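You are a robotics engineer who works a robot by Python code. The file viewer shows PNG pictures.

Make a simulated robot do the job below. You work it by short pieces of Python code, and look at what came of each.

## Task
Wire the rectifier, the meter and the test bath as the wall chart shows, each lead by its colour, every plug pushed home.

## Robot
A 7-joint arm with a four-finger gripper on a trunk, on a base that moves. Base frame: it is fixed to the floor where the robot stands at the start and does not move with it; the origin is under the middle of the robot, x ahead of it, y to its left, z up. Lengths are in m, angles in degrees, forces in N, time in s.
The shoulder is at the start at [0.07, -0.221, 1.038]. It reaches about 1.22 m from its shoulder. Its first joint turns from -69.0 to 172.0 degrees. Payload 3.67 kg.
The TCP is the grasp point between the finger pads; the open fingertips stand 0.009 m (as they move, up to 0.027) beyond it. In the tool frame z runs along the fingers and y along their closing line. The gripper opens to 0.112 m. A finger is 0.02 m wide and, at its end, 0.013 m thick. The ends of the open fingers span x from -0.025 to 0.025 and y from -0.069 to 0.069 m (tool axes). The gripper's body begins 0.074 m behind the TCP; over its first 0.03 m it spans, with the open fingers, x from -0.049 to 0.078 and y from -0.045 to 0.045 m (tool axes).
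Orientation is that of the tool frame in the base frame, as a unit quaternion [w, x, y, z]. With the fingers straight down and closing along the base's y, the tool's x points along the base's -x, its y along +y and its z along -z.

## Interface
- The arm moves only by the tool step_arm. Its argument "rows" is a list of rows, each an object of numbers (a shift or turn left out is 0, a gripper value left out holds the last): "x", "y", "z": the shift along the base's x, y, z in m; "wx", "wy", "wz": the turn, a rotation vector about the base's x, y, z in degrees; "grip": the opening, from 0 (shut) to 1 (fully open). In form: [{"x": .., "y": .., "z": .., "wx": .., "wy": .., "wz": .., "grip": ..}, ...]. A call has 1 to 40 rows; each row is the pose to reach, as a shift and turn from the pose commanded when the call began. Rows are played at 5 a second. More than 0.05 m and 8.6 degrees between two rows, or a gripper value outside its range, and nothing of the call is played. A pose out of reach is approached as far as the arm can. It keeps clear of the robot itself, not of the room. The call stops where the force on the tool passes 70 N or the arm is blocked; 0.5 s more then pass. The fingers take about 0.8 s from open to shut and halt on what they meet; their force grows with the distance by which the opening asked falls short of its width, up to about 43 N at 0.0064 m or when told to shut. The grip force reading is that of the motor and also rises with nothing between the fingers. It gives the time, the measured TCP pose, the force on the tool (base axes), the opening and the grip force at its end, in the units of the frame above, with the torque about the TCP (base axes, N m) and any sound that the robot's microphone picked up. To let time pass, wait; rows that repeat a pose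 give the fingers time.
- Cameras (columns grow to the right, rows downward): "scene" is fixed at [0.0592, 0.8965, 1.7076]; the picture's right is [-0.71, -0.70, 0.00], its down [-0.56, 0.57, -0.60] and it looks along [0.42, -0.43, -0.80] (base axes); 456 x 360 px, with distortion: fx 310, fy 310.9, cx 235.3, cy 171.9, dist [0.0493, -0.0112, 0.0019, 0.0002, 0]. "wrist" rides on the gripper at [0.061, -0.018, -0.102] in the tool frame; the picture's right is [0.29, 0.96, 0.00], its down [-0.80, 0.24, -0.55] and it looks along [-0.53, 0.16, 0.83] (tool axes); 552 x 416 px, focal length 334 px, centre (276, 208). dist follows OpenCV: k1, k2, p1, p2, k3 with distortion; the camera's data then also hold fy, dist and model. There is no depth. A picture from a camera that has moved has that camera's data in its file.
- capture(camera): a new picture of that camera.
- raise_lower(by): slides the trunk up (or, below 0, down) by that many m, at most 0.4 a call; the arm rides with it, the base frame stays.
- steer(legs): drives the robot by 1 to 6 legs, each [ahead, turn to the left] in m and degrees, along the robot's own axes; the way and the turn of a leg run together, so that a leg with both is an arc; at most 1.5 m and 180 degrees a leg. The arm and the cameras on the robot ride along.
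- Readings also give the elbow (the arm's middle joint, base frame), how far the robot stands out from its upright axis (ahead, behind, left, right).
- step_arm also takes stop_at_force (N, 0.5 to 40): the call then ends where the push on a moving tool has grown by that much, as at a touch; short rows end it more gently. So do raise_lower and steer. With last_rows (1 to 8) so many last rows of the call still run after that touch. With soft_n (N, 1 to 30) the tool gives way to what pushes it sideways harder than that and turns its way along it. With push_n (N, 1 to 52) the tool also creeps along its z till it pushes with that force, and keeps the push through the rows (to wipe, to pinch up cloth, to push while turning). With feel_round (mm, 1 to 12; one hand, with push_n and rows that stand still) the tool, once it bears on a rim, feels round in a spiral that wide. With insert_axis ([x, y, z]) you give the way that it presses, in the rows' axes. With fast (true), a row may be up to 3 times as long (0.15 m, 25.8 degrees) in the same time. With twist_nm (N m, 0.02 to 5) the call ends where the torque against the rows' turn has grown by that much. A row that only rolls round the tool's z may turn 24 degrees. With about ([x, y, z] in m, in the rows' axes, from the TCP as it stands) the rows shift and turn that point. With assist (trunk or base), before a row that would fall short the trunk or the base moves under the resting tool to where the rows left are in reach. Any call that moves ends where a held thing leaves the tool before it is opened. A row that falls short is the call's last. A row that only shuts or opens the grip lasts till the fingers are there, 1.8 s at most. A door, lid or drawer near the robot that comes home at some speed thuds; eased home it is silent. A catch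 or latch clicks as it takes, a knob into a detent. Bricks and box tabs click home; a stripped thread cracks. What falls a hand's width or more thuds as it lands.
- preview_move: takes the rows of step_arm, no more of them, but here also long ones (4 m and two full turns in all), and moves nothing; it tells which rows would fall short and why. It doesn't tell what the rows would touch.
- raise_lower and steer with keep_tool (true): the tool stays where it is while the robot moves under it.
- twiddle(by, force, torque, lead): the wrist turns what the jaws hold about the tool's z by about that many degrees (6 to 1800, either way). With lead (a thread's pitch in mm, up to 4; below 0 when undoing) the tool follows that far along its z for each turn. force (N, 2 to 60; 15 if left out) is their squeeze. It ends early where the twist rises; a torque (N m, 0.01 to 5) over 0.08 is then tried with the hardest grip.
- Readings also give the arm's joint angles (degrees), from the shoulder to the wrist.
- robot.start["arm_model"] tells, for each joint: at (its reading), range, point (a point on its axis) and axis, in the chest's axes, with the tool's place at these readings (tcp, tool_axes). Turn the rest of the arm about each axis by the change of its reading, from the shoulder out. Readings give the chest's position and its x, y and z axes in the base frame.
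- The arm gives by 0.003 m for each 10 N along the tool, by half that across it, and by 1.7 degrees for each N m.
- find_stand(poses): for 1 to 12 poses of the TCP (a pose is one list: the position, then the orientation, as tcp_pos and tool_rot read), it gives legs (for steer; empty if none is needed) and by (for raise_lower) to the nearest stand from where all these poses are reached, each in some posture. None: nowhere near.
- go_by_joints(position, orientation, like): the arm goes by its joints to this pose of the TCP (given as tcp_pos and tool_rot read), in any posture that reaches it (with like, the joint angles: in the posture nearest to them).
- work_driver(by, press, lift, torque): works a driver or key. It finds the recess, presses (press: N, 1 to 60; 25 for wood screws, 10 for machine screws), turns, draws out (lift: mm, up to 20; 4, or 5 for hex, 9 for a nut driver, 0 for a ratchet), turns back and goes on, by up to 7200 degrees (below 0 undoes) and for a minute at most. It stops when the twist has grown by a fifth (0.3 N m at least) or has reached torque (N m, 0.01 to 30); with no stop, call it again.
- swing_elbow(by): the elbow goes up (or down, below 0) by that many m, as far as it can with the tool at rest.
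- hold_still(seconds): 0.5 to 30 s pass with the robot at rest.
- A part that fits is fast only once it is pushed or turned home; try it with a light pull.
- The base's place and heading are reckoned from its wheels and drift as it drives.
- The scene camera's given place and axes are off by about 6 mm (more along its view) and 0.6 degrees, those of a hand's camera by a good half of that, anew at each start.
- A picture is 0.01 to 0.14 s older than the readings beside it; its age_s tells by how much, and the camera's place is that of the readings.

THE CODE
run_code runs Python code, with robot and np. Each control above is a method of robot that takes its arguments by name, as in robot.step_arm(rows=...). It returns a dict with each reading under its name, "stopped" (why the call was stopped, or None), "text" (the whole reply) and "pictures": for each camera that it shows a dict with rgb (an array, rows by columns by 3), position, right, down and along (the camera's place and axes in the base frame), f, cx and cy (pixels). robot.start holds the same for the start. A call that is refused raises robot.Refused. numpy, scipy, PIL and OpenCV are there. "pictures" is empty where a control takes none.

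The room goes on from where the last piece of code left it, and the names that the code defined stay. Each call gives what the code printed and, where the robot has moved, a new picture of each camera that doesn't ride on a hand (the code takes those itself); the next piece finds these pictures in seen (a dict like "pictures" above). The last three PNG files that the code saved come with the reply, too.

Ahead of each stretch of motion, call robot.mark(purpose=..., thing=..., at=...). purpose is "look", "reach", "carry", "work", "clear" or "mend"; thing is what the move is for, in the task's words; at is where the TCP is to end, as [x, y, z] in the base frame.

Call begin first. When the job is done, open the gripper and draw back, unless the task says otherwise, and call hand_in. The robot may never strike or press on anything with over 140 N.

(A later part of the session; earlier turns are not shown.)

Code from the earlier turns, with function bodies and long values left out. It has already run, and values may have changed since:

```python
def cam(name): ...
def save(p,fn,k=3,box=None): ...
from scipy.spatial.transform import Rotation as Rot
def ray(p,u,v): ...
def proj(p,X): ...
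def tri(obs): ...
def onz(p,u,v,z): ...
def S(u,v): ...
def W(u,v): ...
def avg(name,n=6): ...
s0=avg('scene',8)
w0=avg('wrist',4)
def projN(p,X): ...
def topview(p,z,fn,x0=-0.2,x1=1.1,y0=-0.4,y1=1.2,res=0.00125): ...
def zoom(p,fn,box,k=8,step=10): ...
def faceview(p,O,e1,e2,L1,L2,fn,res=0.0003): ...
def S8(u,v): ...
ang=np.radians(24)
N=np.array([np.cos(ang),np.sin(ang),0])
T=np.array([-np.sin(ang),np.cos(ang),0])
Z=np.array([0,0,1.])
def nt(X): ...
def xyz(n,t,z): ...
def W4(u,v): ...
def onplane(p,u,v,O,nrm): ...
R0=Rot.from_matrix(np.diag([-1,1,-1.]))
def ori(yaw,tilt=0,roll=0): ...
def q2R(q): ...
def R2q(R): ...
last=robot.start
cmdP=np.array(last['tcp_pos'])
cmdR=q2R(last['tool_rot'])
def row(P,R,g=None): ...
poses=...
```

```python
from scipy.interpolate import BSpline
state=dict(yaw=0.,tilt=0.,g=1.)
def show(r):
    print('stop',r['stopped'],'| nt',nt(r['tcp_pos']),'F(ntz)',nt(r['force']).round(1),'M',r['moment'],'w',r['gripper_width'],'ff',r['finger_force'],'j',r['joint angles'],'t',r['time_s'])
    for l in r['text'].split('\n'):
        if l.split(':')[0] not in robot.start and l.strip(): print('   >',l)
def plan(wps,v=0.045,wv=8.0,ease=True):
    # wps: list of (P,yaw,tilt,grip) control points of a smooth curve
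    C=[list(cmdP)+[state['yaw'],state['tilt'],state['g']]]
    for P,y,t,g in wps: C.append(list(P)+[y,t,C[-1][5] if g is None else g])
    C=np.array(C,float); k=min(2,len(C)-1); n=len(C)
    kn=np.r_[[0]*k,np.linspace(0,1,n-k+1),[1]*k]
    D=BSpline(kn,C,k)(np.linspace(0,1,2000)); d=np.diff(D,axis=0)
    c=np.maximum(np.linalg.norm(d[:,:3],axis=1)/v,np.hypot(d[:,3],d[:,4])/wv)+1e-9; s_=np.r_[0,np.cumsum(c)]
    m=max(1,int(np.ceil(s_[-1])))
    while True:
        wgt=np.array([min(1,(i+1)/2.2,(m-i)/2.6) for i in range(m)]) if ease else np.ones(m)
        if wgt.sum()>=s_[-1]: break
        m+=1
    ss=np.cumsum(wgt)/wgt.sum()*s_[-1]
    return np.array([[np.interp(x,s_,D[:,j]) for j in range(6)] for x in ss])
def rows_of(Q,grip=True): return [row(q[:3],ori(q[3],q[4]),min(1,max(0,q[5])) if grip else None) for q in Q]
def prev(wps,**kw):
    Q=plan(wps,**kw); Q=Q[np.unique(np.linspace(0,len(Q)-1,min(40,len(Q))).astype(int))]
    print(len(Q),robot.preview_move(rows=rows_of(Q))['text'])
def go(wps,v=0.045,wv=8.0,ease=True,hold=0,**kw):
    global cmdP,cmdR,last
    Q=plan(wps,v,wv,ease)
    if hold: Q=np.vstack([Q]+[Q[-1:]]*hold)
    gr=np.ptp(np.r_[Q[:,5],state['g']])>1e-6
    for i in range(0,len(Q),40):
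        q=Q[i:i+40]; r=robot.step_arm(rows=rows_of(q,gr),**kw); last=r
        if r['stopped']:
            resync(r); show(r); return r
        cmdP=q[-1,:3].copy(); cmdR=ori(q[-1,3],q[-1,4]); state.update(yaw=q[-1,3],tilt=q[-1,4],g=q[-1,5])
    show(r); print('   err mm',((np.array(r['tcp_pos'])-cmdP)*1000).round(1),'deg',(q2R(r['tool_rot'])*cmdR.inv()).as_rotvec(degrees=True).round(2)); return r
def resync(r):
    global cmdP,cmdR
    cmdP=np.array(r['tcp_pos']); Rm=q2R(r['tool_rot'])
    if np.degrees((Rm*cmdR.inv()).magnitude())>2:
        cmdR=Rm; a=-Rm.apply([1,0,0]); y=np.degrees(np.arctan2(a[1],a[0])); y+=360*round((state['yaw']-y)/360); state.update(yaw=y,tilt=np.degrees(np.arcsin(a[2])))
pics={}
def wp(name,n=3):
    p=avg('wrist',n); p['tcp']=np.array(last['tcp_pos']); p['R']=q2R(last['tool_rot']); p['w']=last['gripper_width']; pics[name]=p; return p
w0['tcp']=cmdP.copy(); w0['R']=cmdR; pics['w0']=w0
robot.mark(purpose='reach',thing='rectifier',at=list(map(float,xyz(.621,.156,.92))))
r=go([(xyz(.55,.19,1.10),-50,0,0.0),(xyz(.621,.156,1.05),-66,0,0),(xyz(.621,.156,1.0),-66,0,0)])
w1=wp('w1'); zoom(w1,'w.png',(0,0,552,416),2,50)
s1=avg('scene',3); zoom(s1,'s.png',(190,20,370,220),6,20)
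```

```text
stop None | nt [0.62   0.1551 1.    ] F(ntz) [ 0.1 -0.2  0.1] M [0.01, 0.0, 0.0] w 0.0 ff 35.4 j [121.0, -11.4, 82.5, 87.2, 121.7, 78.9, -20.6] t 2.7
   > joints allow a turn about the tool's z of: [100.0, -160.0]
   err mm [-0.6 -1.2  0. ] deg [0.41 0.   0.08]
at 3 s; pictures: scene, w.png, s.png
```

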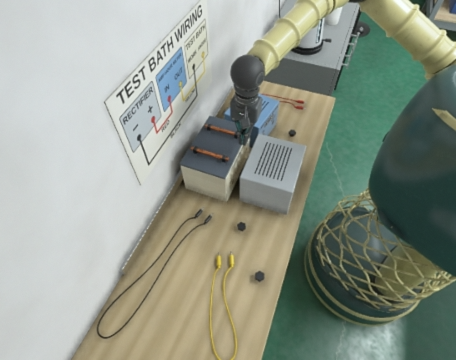

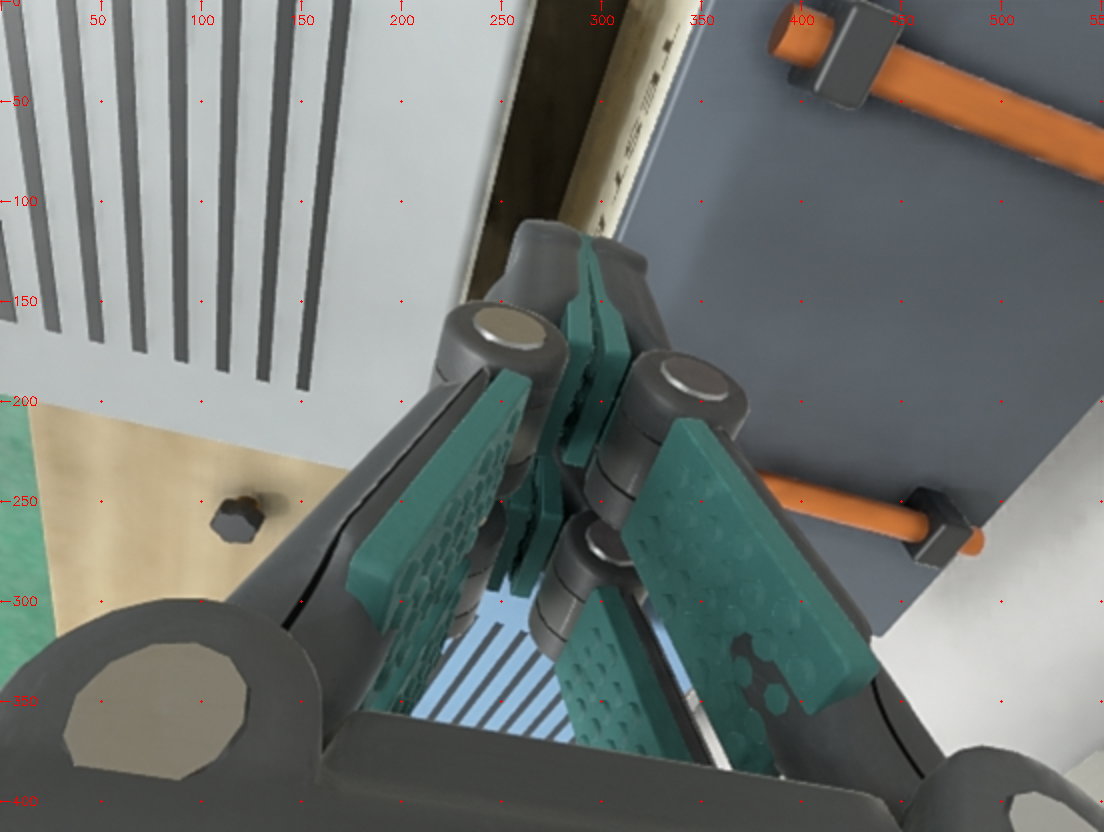

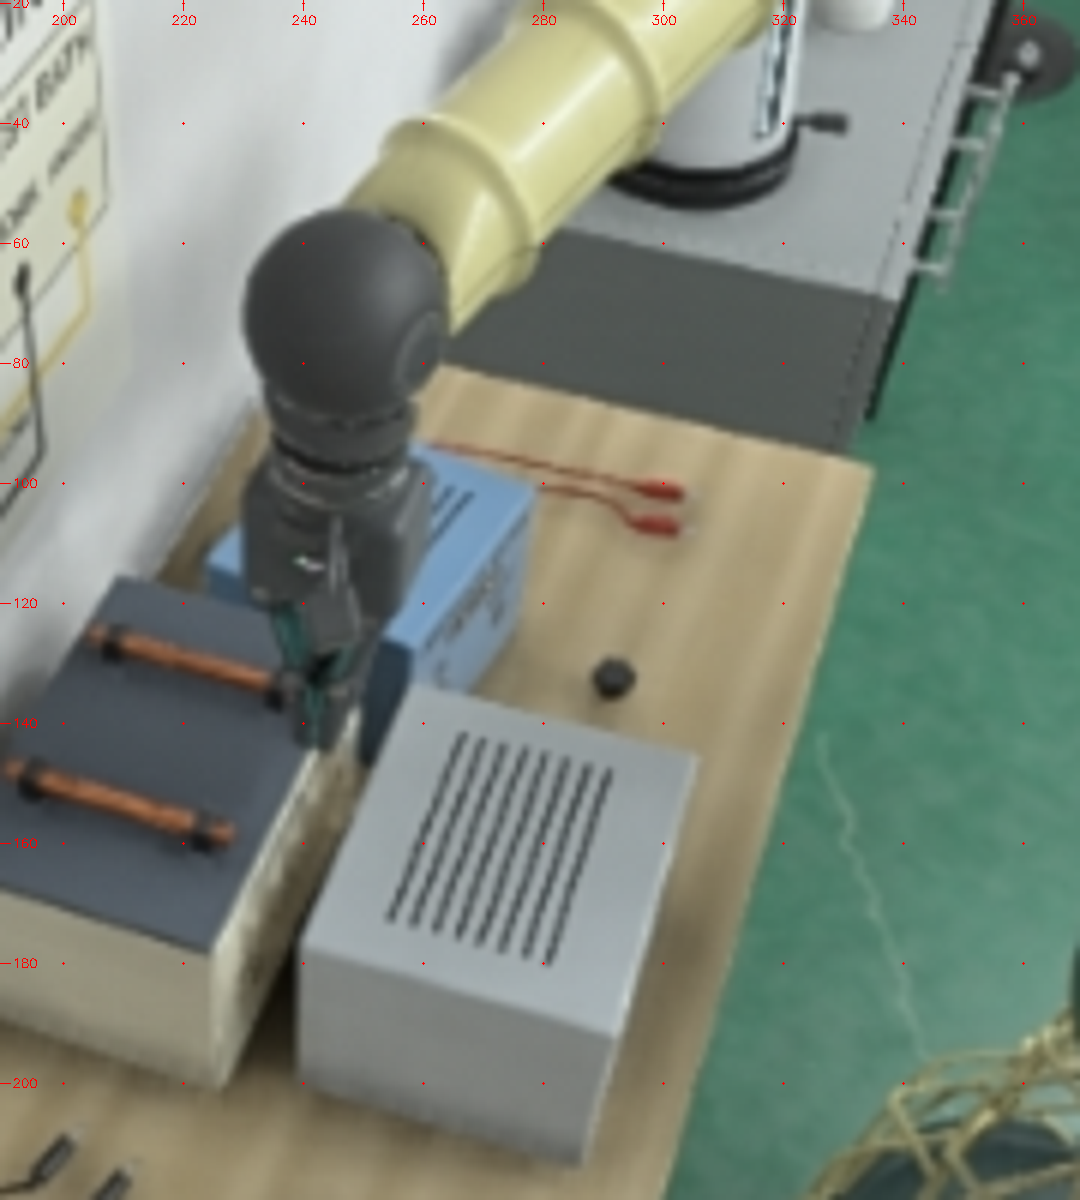

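```python
def toolcam(p):
    q=dict(p); Ri=p['R'].inv(); q['position']=Ri.apply(p['position']-p['tcp'])
    for k in('right','down','along'): q[k]=Ri.apply(p[k])
    return q
tc=toolcam(w1); print(tc['position'],tc['right'],tc['down'],tc['along'])
print(toolcam(w0)['position'])
ex=np.array([1.,0,0])
for n,(u,v) in dict(tip=(292.5,116.5),tipL=(260,110),tipR=(322,127),knL=(255,163),knR=(347,189),knLout=(221,165),knRout=(373,198)).items():
    print(n,onplane(tc,u,v,np.array([.025,0,0]),ex))
print('base pivot',onplane(tc,78,355,np.array([.032,0,0]),ex),onplane(tc,78,355,np.array([.028,0,0]),ex))
print('open tips',[onplane(toolcam(w0),u,v,np.array([0,.056,0]),np.array([0,1.,0])) for u,v in [(443,176),(414,218),(403,238),(380,272)]])
for u,v in [(268,0),(250,75),(233,148)]: print('rect back',nt(onz(w1,u,v,.92)))
for u,v in [(20,201),(170,234)]: print('rect right',nt(onz(w1,u,v,.92)))
for u,v in [(352,0),(307,118),(356,0),(311,118)]: print('bath top',nt(onz(w1,u,v,.92)),nt(onz(w1,u,v,.928)))
for u,v in [(315,0),(279,110)]: print('bath bot',nt(onz(w1,u,v,.78)))
for u,v in [(13,202),(28,316)]: print('edge',nt(onz(w1,u,v,.78)))
X,e=tri([(w1,150.5,194),W4(349,679)]); print('vent',nt(X),e)
X,e=tri([(w1,26,165),W4(260,498)]); print('vent',nt(X),e)
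X,e=tri([(w1,391,14),W4(800,883)]); print('bar end',nt(X),e)
X,e=tri([(w1,117,262),(s0,291.7,132)]); print('knob3',nt(X),e, nt(onz(w1,123,250,.78)))
```

```text
[ 0.0598 -0.0164 -0.1022] [0.2866 0.958  0.0028] [-0.7966  0.24   -0.5548] [-0.5322  0.1569  0.8319]
[ 0.062  -0.0201 -0.1038]
tip [ 0.025  -0.0003  0.0122]
tipL [ 0.025  -0.0119  0.0089]
tipR [0.025  0.0104 0.0103]
knL [ 0.025  -0.0114 -0.0308]
knR [ 0.025   0.012  -0.0315]
knLout [ 0.025  -0.0187 -0.0362]
knRout [ 0.025   0.0187 -0.0325]
base pivot [ 0.032  -0.0245 -0.0867] [ 0.028  -0.0257 -0.0844]
open tips [array([0.0239, 0.056 , 0.0059]), array([0.0034, 0.056 , 0.0067]), array([-0.0065,  0.056 ,  0.0056]), array([-0.0274,  0.056 ,  0.006 ])]
rect back [0.6013 0.2088 0.92  ]
rect back [0.6015 0.1744 0.92  ]
rect back [0.602  0.1323 0.92  ]
rect right [0.4785 0.057  0.92  ]
rect right [0.5743 0.0577 0.92  ]
bath top [0.6387 0.2201 0.92  ] [0.6371 0.2198 0.928 ]
bath top [0.6374 0.1615 0.92  ] [0.6359 0.1638 0.928 ]
bath top [0.6404 0.2206 0.92  ] [0.6388 0.2203 0.928 ]
bath top [0.6396 0.1622 0.92  ] [0.638  0.1645 0.928 ]
bath bot [0.6368 0.2158 0.78  ]
bath bot [0.635  0.1207 0.78  ]
edge [ 0.3751 -0.0673  0.78  ]
edge [ 0.3711 -0.2751  0.78  ]
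vent [0.5595 0.0885 0.9242] [0.0008, 0.0008]
vent [0.487  0.0873 0.9236] [0.0008, 0.0008]
bar end [0.6508 0.2189 0.9453] [0.0005, 0.0005]
knob3 [ 0.5095 -0.0787  0.8327] [0.0044, 0.0044] [ 0.4986 -0.105   0.78  ]
at 3 s; pictures: none, as the robot has not moved
```

```python
r=go([(xyz(.6205,.157,.96),-66,0,None)],v=.03)
r=go([(xyz(.6205,.157,.917),-66,0,None)],v=.01,ease=False,stop_at_force=8)
if not r['stopped']:
    robot.mark(purpose='work',thing='rectifier',at=list(map(float,xyz(.568,.157,.917))))
    r=go([(xyz(.596,.157,.917),-66,0,None)],v=.004,ease=False,stop_at_force=35)
w2=wp('w2'); zoom(w2,'w.png',(0,0,552,416),2,50)
s2=avg('scene',3); zoom(s2,'s.png',(170,70,330,230),7,20)
```

```text
stop None | nt [0.6205 0.1549 0.9599] F(ntz) [0.1 0.3 0. ] M [0.0, 0.04, 0.02] w 0.0 ff 35.5 j [119.1, -12.0, 80.4, 88.8, 119.7, 76.2, -19.4] t 3.8
   > joints allow a turn about the tool's z of: [100.0, -160.0]
   err mm [ 0.9 -1.9 -0.1] deg [ 0.25 -0.03  0.08]
stop stopped in row 5: the force on the tool changed by as much as was asked; the commanded pose now lies on the row's line, as far along as the tool got | nt [0.6183 0.1563 0.9227] F(ntz) [-1.  -0.6 -0.2] M [0.0, 0.03, 0.0] w 0.0 ff 35.2 j [117.2, -12.6, 78.4, 90.1, 117.7, 73.7, -18.2] t 6.2
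   > joints allow a turn about the tool's z of: [100.0, -160.0]
   > stopped in row 5: the force on the tool changed by as much as was asked; the commanded pose now lies on the row's line, as far along as the tool got
at 6 s; pictures: scene, w.png, s.png
```

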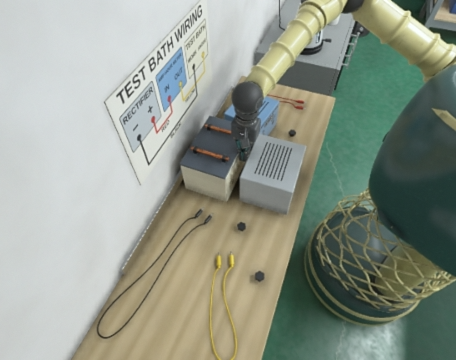

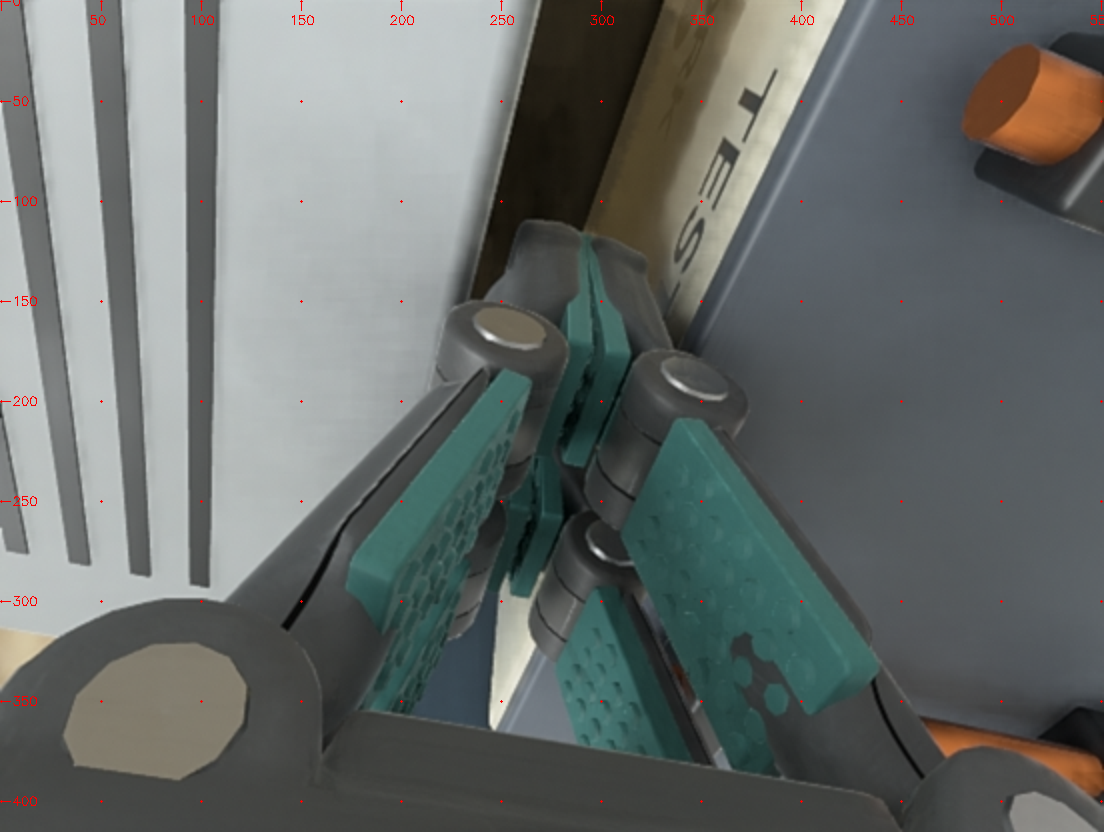

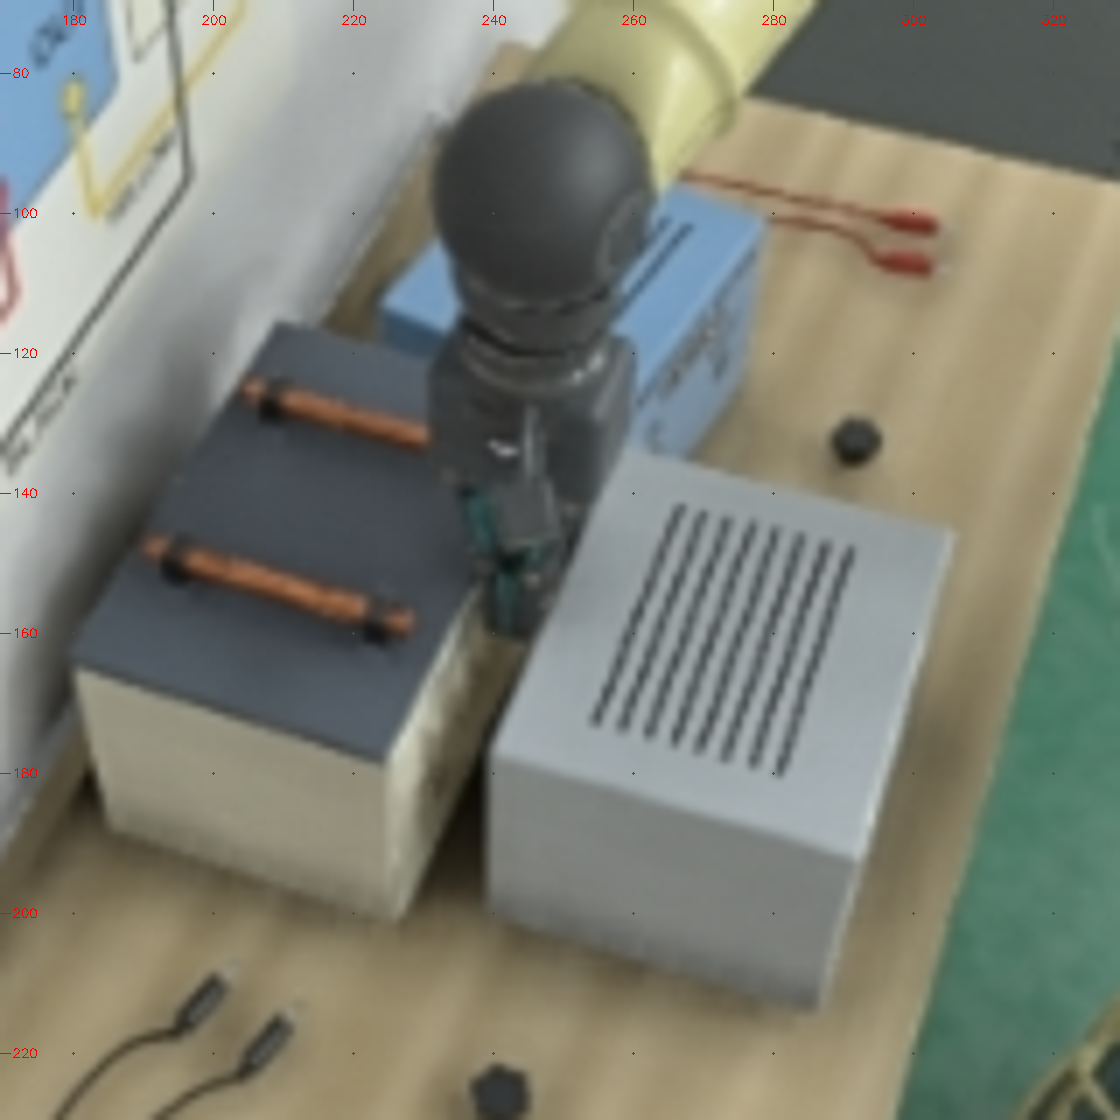

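```python
cmdP=xyz(.6205,.157,.9227)
robot.mark(purpose='work',thing='rectifier',at=list(map(float,xyz(.572,.157,.92))))
r=go([(xyz(.616,.157,.920),-66,0,None),(xyz(.592,.157,.920),-66,0,None)],v=.004,ease=False,stop_at_force=35)
w3=wp('w3'); zoom(w3,'w.png',(0,0,552,416),2,50)
s2=avg('scene',3); zoom(s2,'s.png',(170,70,330,230),7,20)
```

```text
stop None | nt [0.5949 0.1554 0.9196] F(ntz) [12.3 -1.2  3. ] M [-0.08, 0.0, 0.04] w 0.0 ff 35.3 j [117.9, -11.8, 78.8, 93.7, 117.4, 72.6, -15.5] t 8.2
   > joints allow a turn about the tool's z of: [100.0, -160.0]
   err mm [ 3.3 -0.3 -0.4] deg [ 0.29 -0.19  0.08]
at 8 s; pictures: scene, w.png, s.png
```

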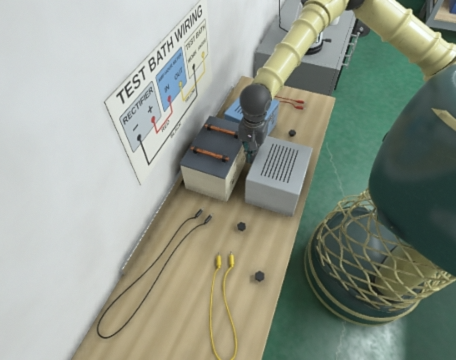

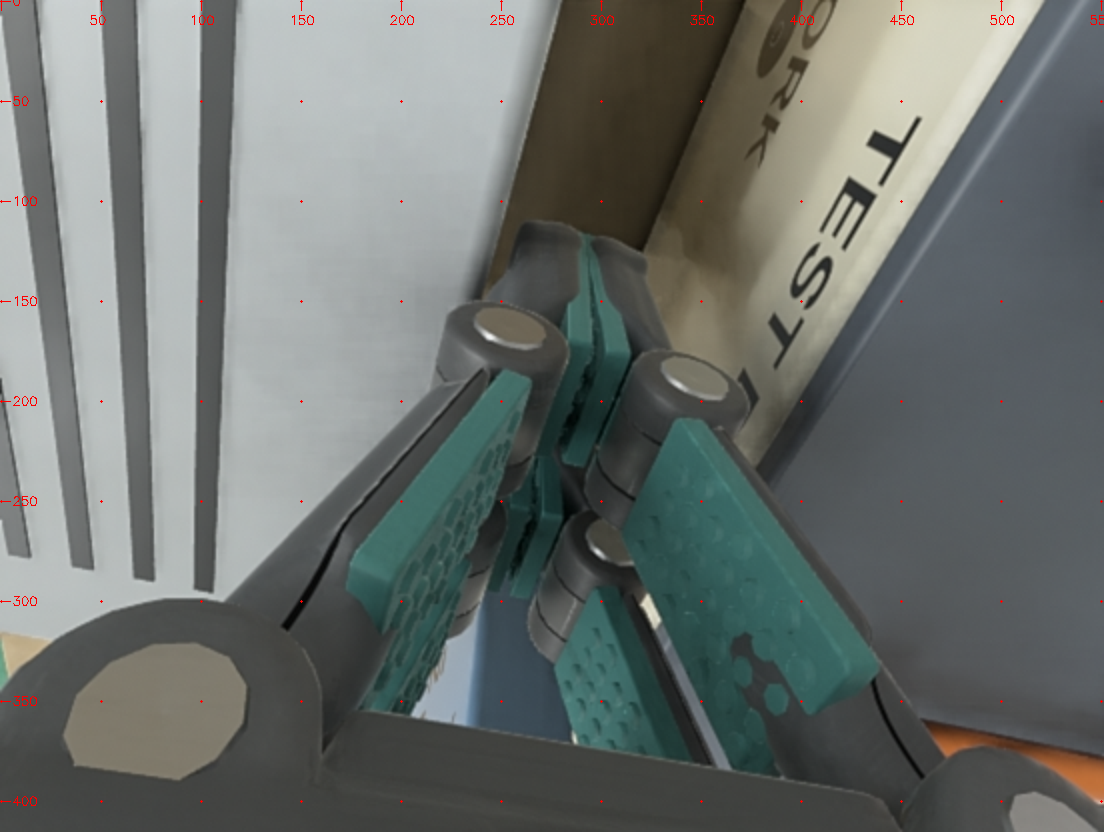

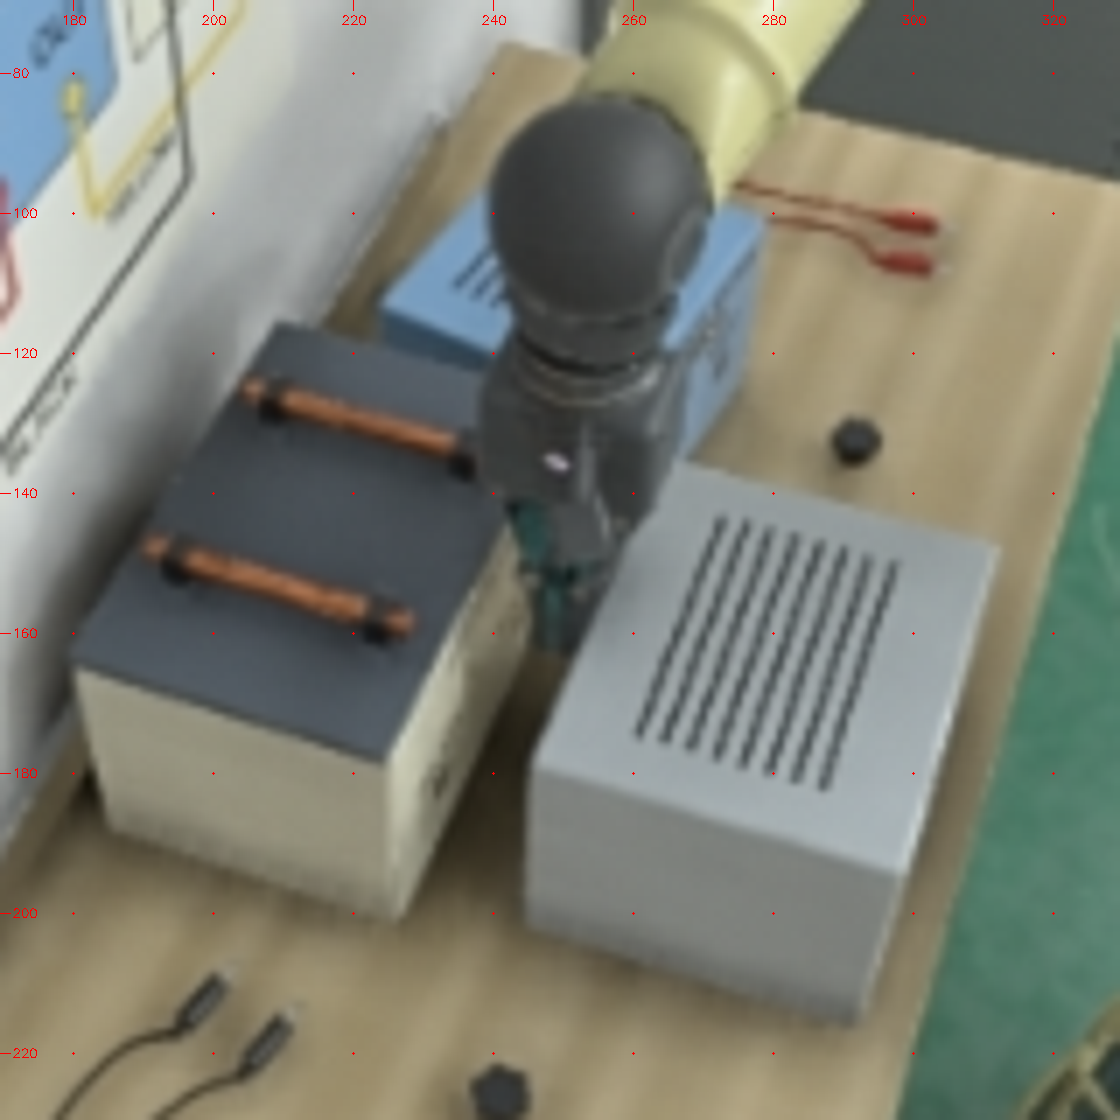

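```python
robot.mark(purpose='work',thing='rectifier',at=list(map(float,xyz(.541,.157,.92))))
r=go([(xyz(.541,.157,.920),-66,0,None)],v=.005,ease=False,stop_at_force=20)
w4=wp('w4'); zoom(w4,'w.png',(0,0,552,416),2,50)
s2=avg('scene',3); zoom(s2,'s.png',(170,70,340,230),7,20)
zoom(s2,'r.png',(255,85,315,120),18,5)
```

```text
stop None | nt [0.5438 0.1556 0.9205] F(ntz) [ 8.5 -0.6  4.3] M [0.02, 0.06, -0.05] w 0.0 ff 34.7 j [119.6, -10.5, 80.0, 100.6, 117.2, 70.7, -10.1] t 10.8
   > joints allow a turn about the tool's z of: [100.0, -170.0]
   err mm [ 3.1 -0.2  0.5] deg [ 0.25 -0.03 -0.08]
at 11 s; pictures: scene, w.png, s.png, r.png
```

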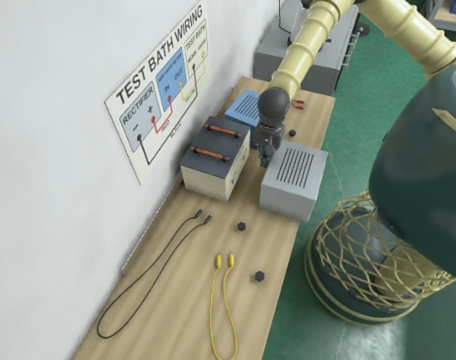

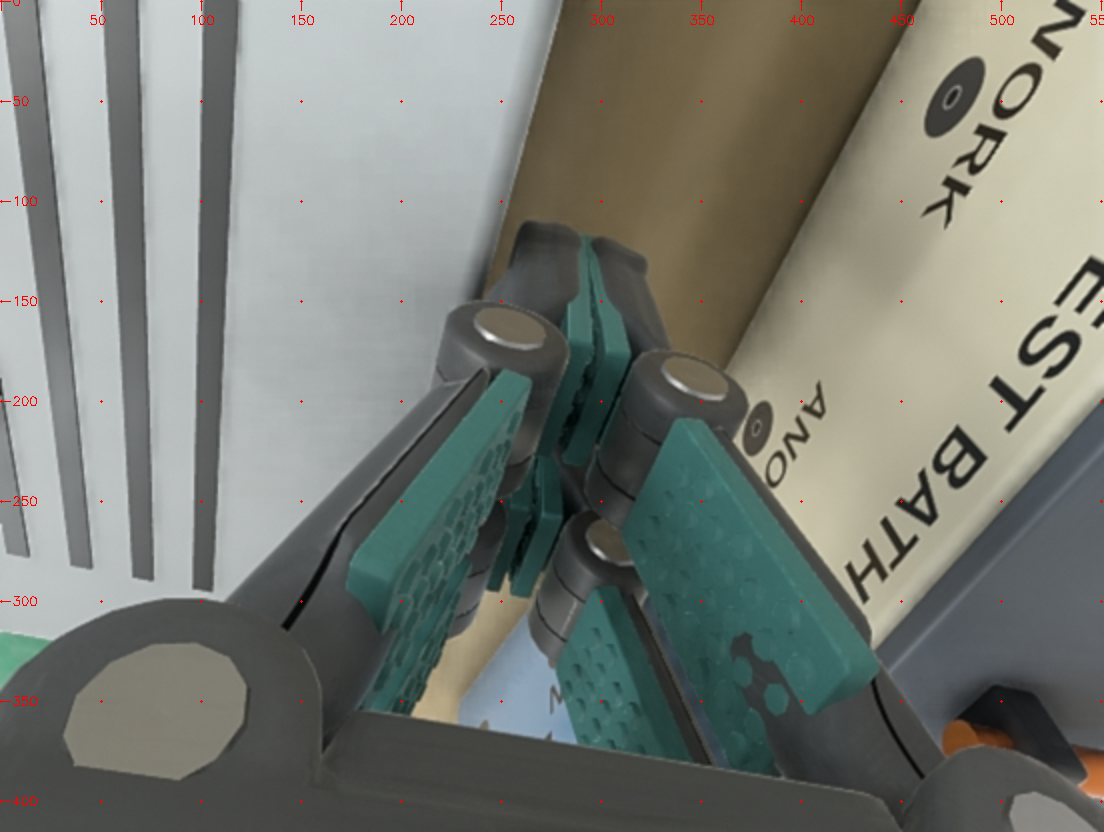

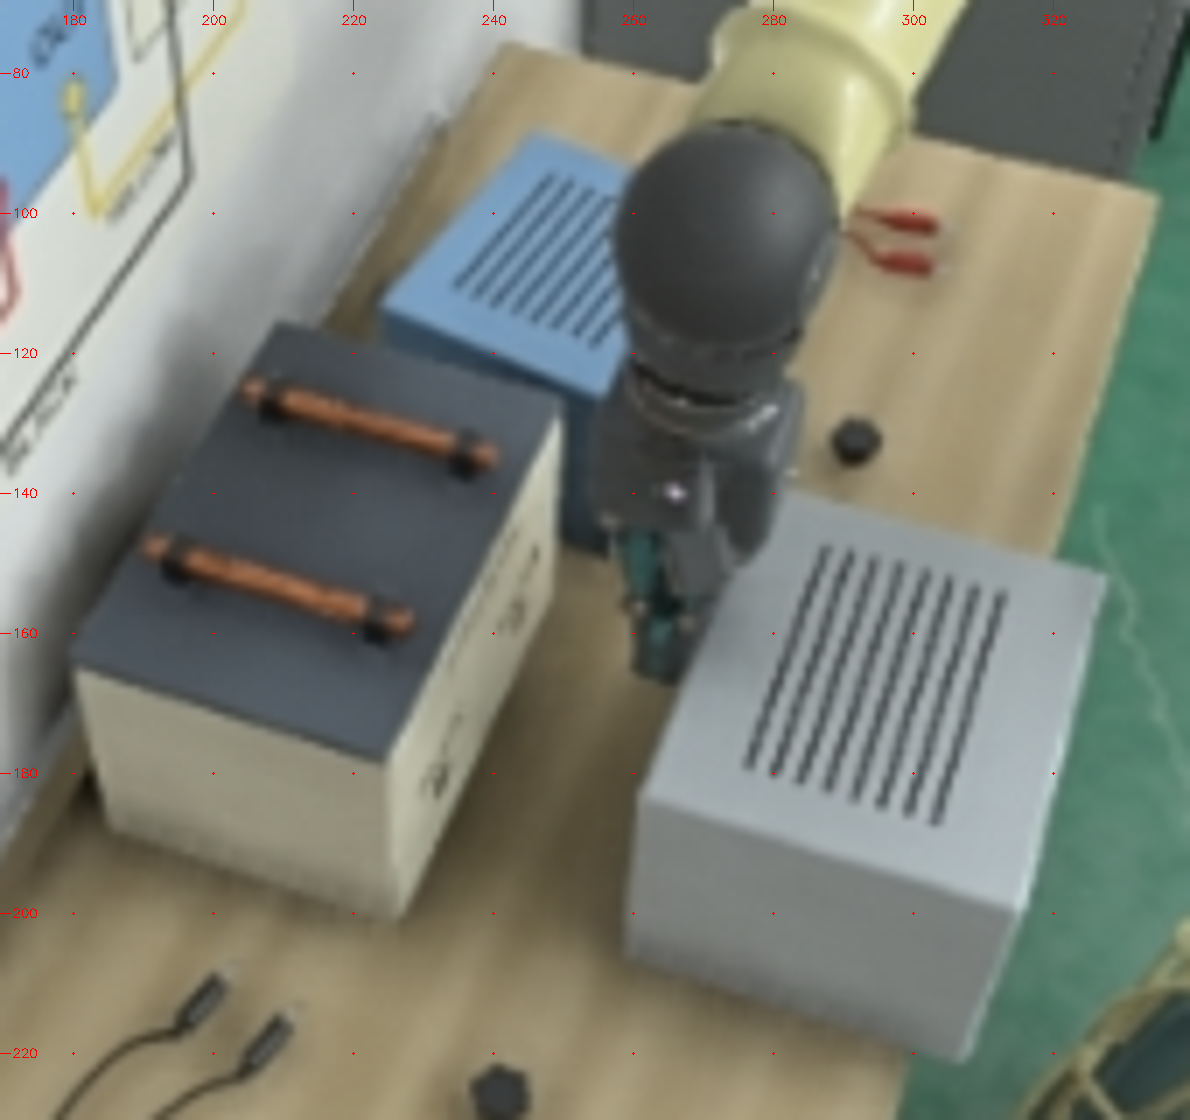

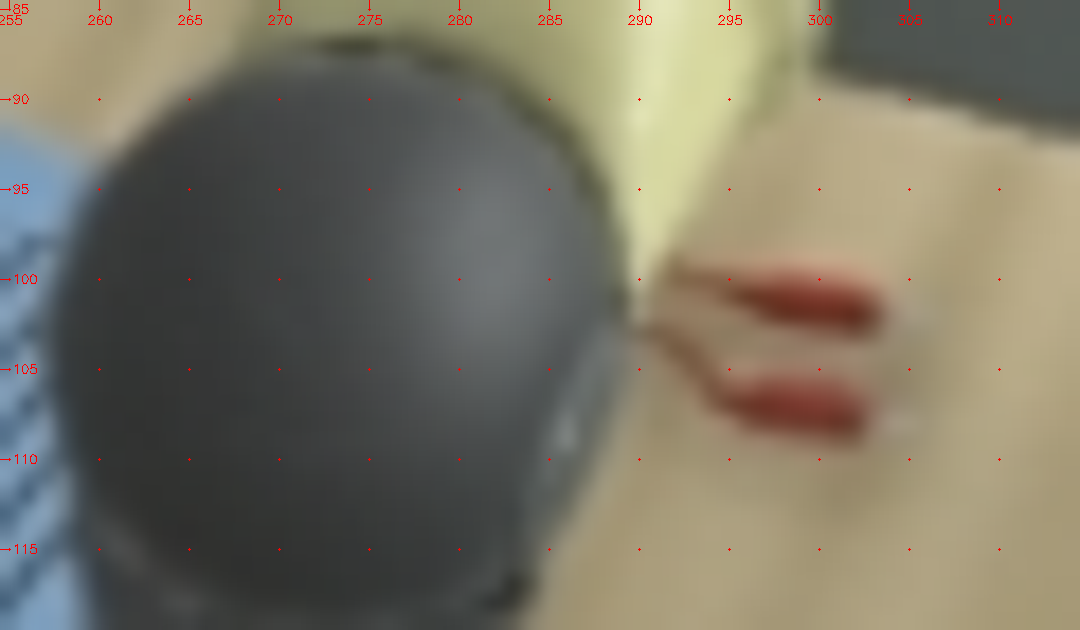

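```python
X,e=tri([(w3,386.5,19.5),(w4,476,48)]); print('WORK',nt(X),e)
for u,v in [(459,0),(363,182)]: print('bath bot',nt(onz(w4,u,v,.783)))
print(nt(onplane(w4,476,48,xyz(.637,0,0),N)),nt(onplane(w4,378,213.5,xyz(.637,0,0),N)))
for u,v in [(280,0),(241,148)]: print('rect back',nt(onz(w4,u,v,.921)))
for u,v in [(295.5,100.7),(303.2,101.8),(295,106.8),(302.5,107.6),(305.5,108)]: print('red',onz(s0,u,v,.79),nt(onz(s0,u,v,.79)))
redT=xyz(.54,-.275,.90)
prev([(xyz(.56,.157,.925),-66,0,None),(xyz(.565,.15,1.03),-70,0,None),(xyz(.54,-.275,1.03),-160,0,.35),(redT,-165,0,.35),(xyz(.54,-.275,.81),-170,0,.35)])
for t_ in (.10,.205):
    print(robot.preview_move(rows=[row(xyz(.45,t_,1.05),ori(0)),row(xyz(.30,t_,1.0),ori(24,5)),row(xyz(.30,t_,.845),ori(24,5))])['text'])
print(last['stands out'],last['elbow'],last['chest position'])
```

```text
WORK [0.6328 0.2201 0.8347] [0.0006, 0.0006]
bath bot [0.6358 0.2423 0.783 ]
bath bot [0.6332 0.1087 0.783 ]
[0.637  0.2209 0.8272] [0.637  0.1055 0.8229]
rect back [0.5277 0.2136 0.921 ]
rect back [0.5275 0.1702 0.921 ]
red [ 0.6305 -0.0721  0.79  ] [ 0.5467 -0.3223  0.79  ]
red [ 0.6014 -0.0899  0.79  ] [ 0.5128 -0.3268  0.79  ]
red [ 0.6071 -0.0385  0.79  ] [ 0.539  -0.2821  0.79  ]
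red [ 0.5804 -0.0571  0.79  ] [ 0.507  -0.2882  0.79  ]
red [ 0.5695 -0.0641  0.79  ] [ 0.4942 -0.2902  0.79  ]
19 every row is in reach
every row is in reach
every row is in reach
[0.602, 0.28, 0.435, 0.3] [0.5142, -0.0908, 1.2844] [0.0007, -0.0003, 1.0377]
at 11 s; pictures: scene
```

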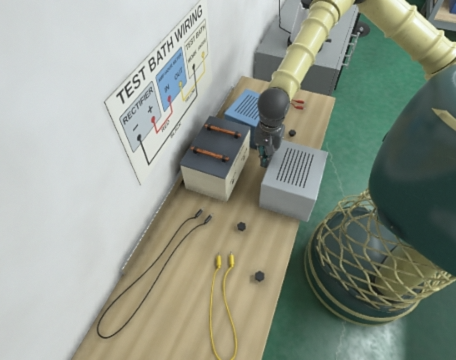

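```python
robot.mark(purpose='clear',thing='rectifier',at=list(map(float,xyz(.556,.155,.98))))
r=go([(xyz(.556,.157,.921),-66,0,None),(xyz(.556,.155,.98),-66,0,None)],v=.03)
w5=wp('w5')
robot.mark(purpose='reach',thing='red lead, first plug',at=list(map(float,xyz(.532,-.28,.81))))
r=go([(xyz(.55,.10,1.0),-78,0,.05),(xyz(.532,-.28,1.0),-143,4,.28),(xyz(.532,-.28,.90),-147,4,.28)])
w6=wp('w6'); zoom(w5,'w5.png',(0,0,552,416),2,50); zoom(w6,'w.png',(0,0,552,416),2,50)
s3=avg('scene',3); zoom(s3,'s.png',(200,0,370,230),6,20)
```

```text
stop None | nt [0.5561 0.1533 0.9767] F(ntz) [0.1 0.4 0.6] M [0.01, 0.02, 0.01] w 0.0 ff 35.2 j [121.6, -9.4, 83.4, 97.3, 120.4, 75.5, -13.2] t 12.1
   > joints allow a turn about the tool's z of: [110.0, -160.0]
   err mm [ 0.8 -1.5 -3.3] deg [0.22 0.13 0.18]
stop None | nt [ 0.5305 -0.2813  0.8995] F(ntz) [ 0.4  0.5 -0.8] M [0.0, -0.01, 0.0] w 0.0312 ff 0.1 j [128.8, 28.1, 54.6, 117.7, 118.7, 66.8, 38.5] t 15.1
   > joints allow a turn about the tool's z of: [170.0, -220.0]
   err mm [-0.9 -1.8 -0.5] deg [ 0.01 -0.05  0.03]
at 15 s; pictures: scene, w5.png, w.png, s.png
```

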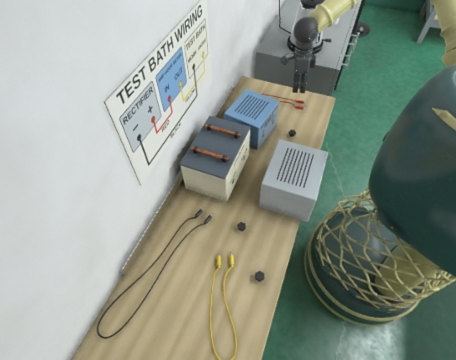

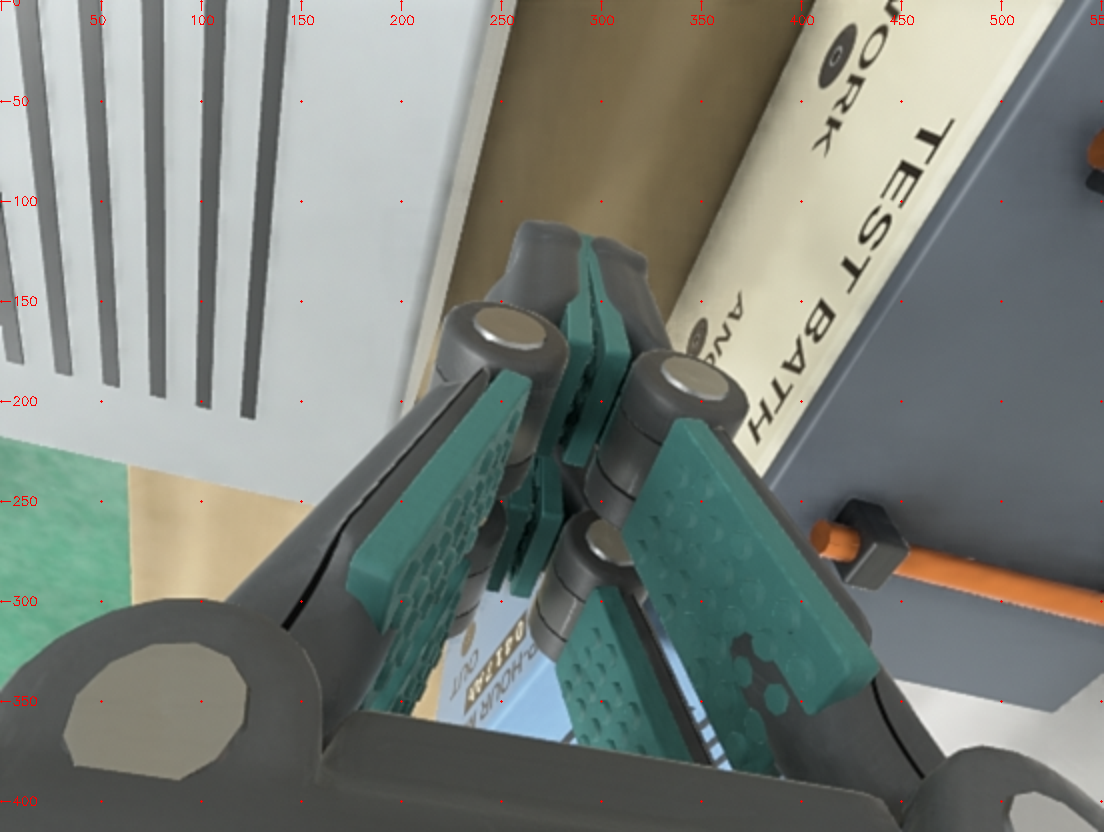

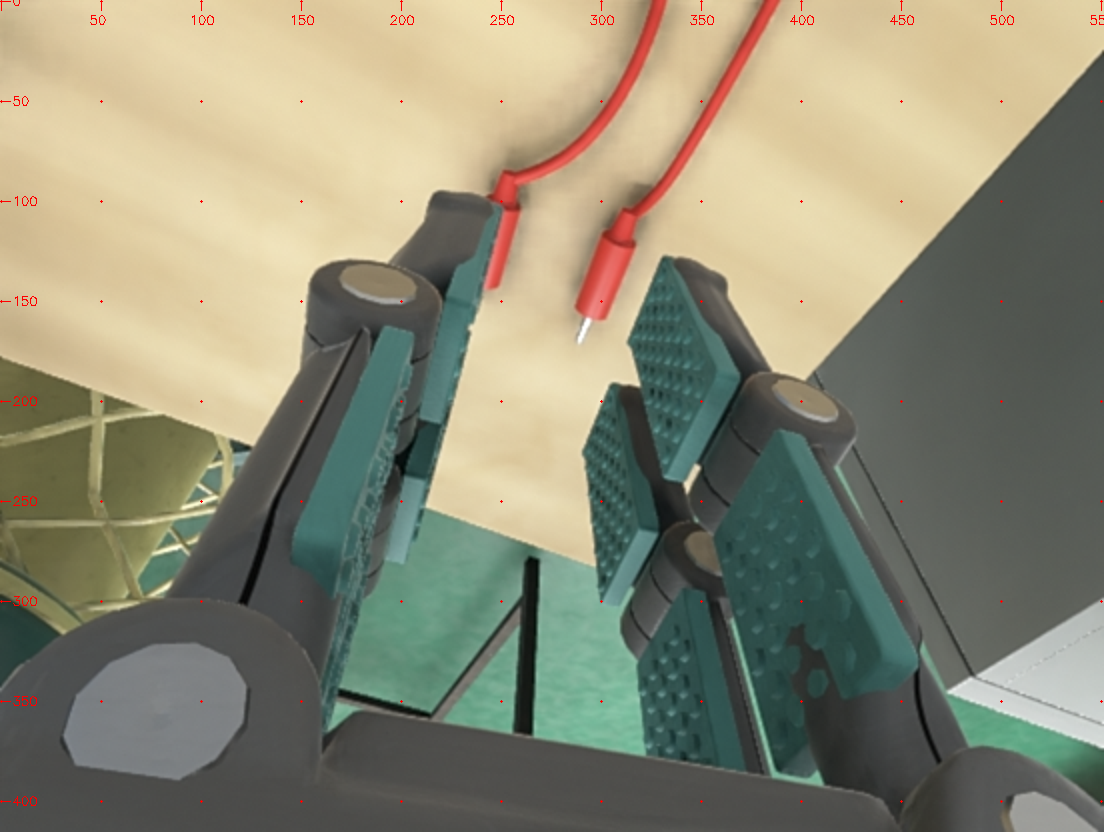

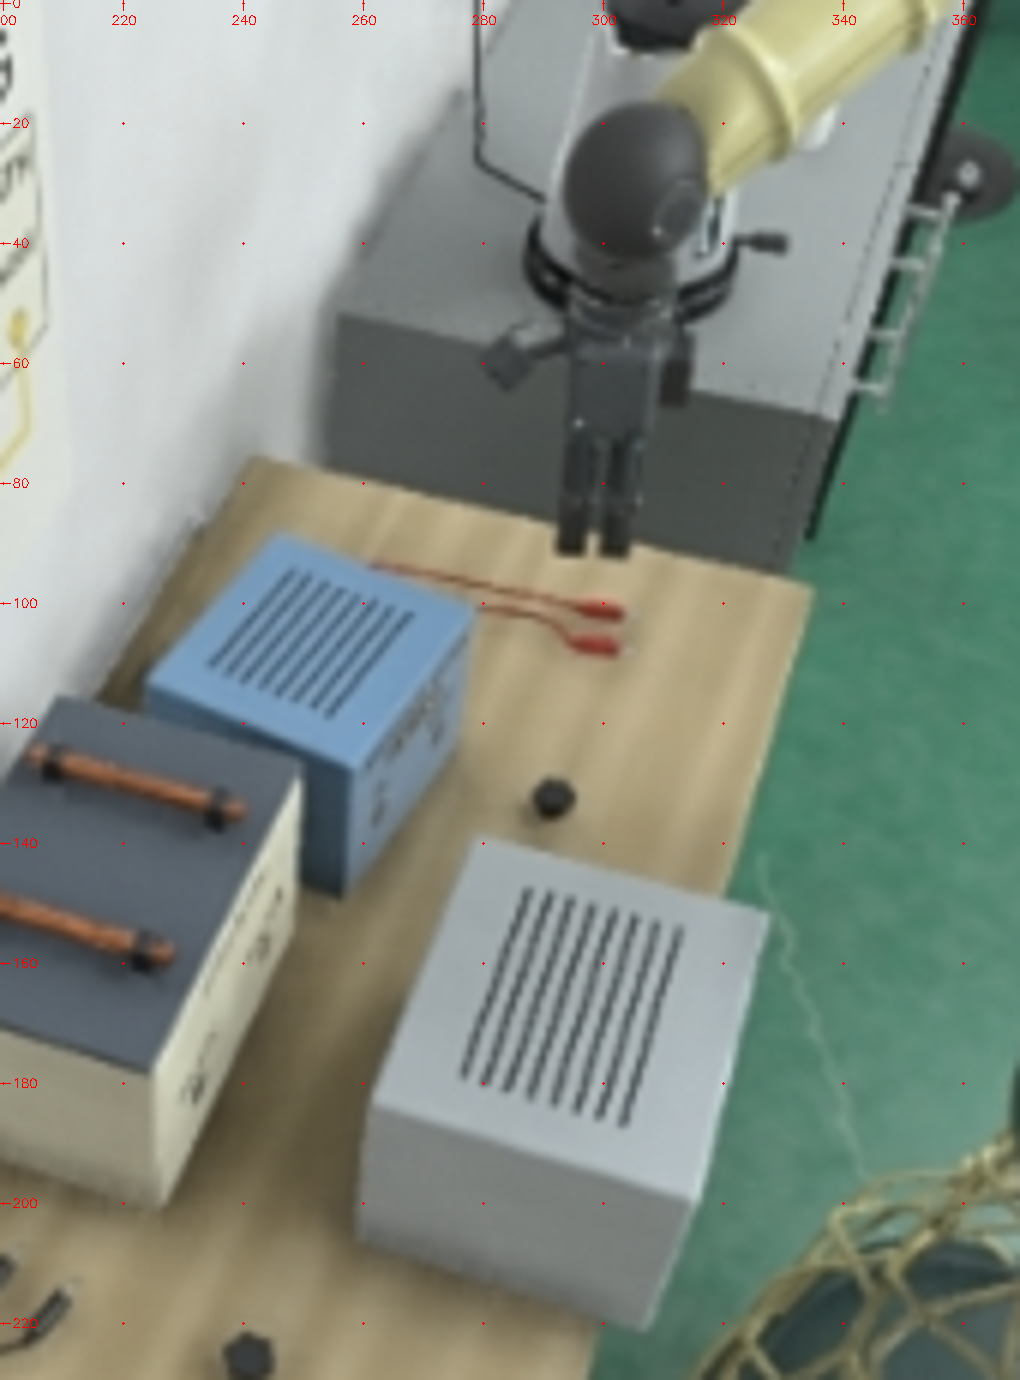

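```python
for k,p in pics.items():
    q=toolcam(p); print(k,q['position'],Rot.from_matrix(np.array([q['right'],q['down'],q['along']]).T).as_rotvec(degrees=True))
zoom(w6,'a.png',(205,75,345,240),7)
zoom(w5,'b.png',(330,0,500,290),4)
zoom(w0,'c.png',(130,285,320,360),7)
```

```text
w0 [ 0.062  -0.0201 -0.1038] [-28.8    -21.3957  70.9378]
w1 [ 0.0598 -0.0164 -0.1022] [-28.8158 -21.6647  71.0477]
w2 [ 0.0596 -0.0178 -0.1017] [-28.7385 -21.5117  70.9954]
w3 [ 0.061  -0.018  -0.1033] [-28.6598 -21.4833  71.0443]
w4 [ 0.0605 -0.0181 -0.1034] [-28.8051 -21.4018  71.0623]
w5 [ 0.0612 -0.0175 -0.1043] [-28.9668 -21.4009  71.1507]
w6 [ 0.0629 -0.0175 -0.1009] [-28.98   -21.605   70.9352]
at 15 s; pictures: a.png, b.png, c.png
```

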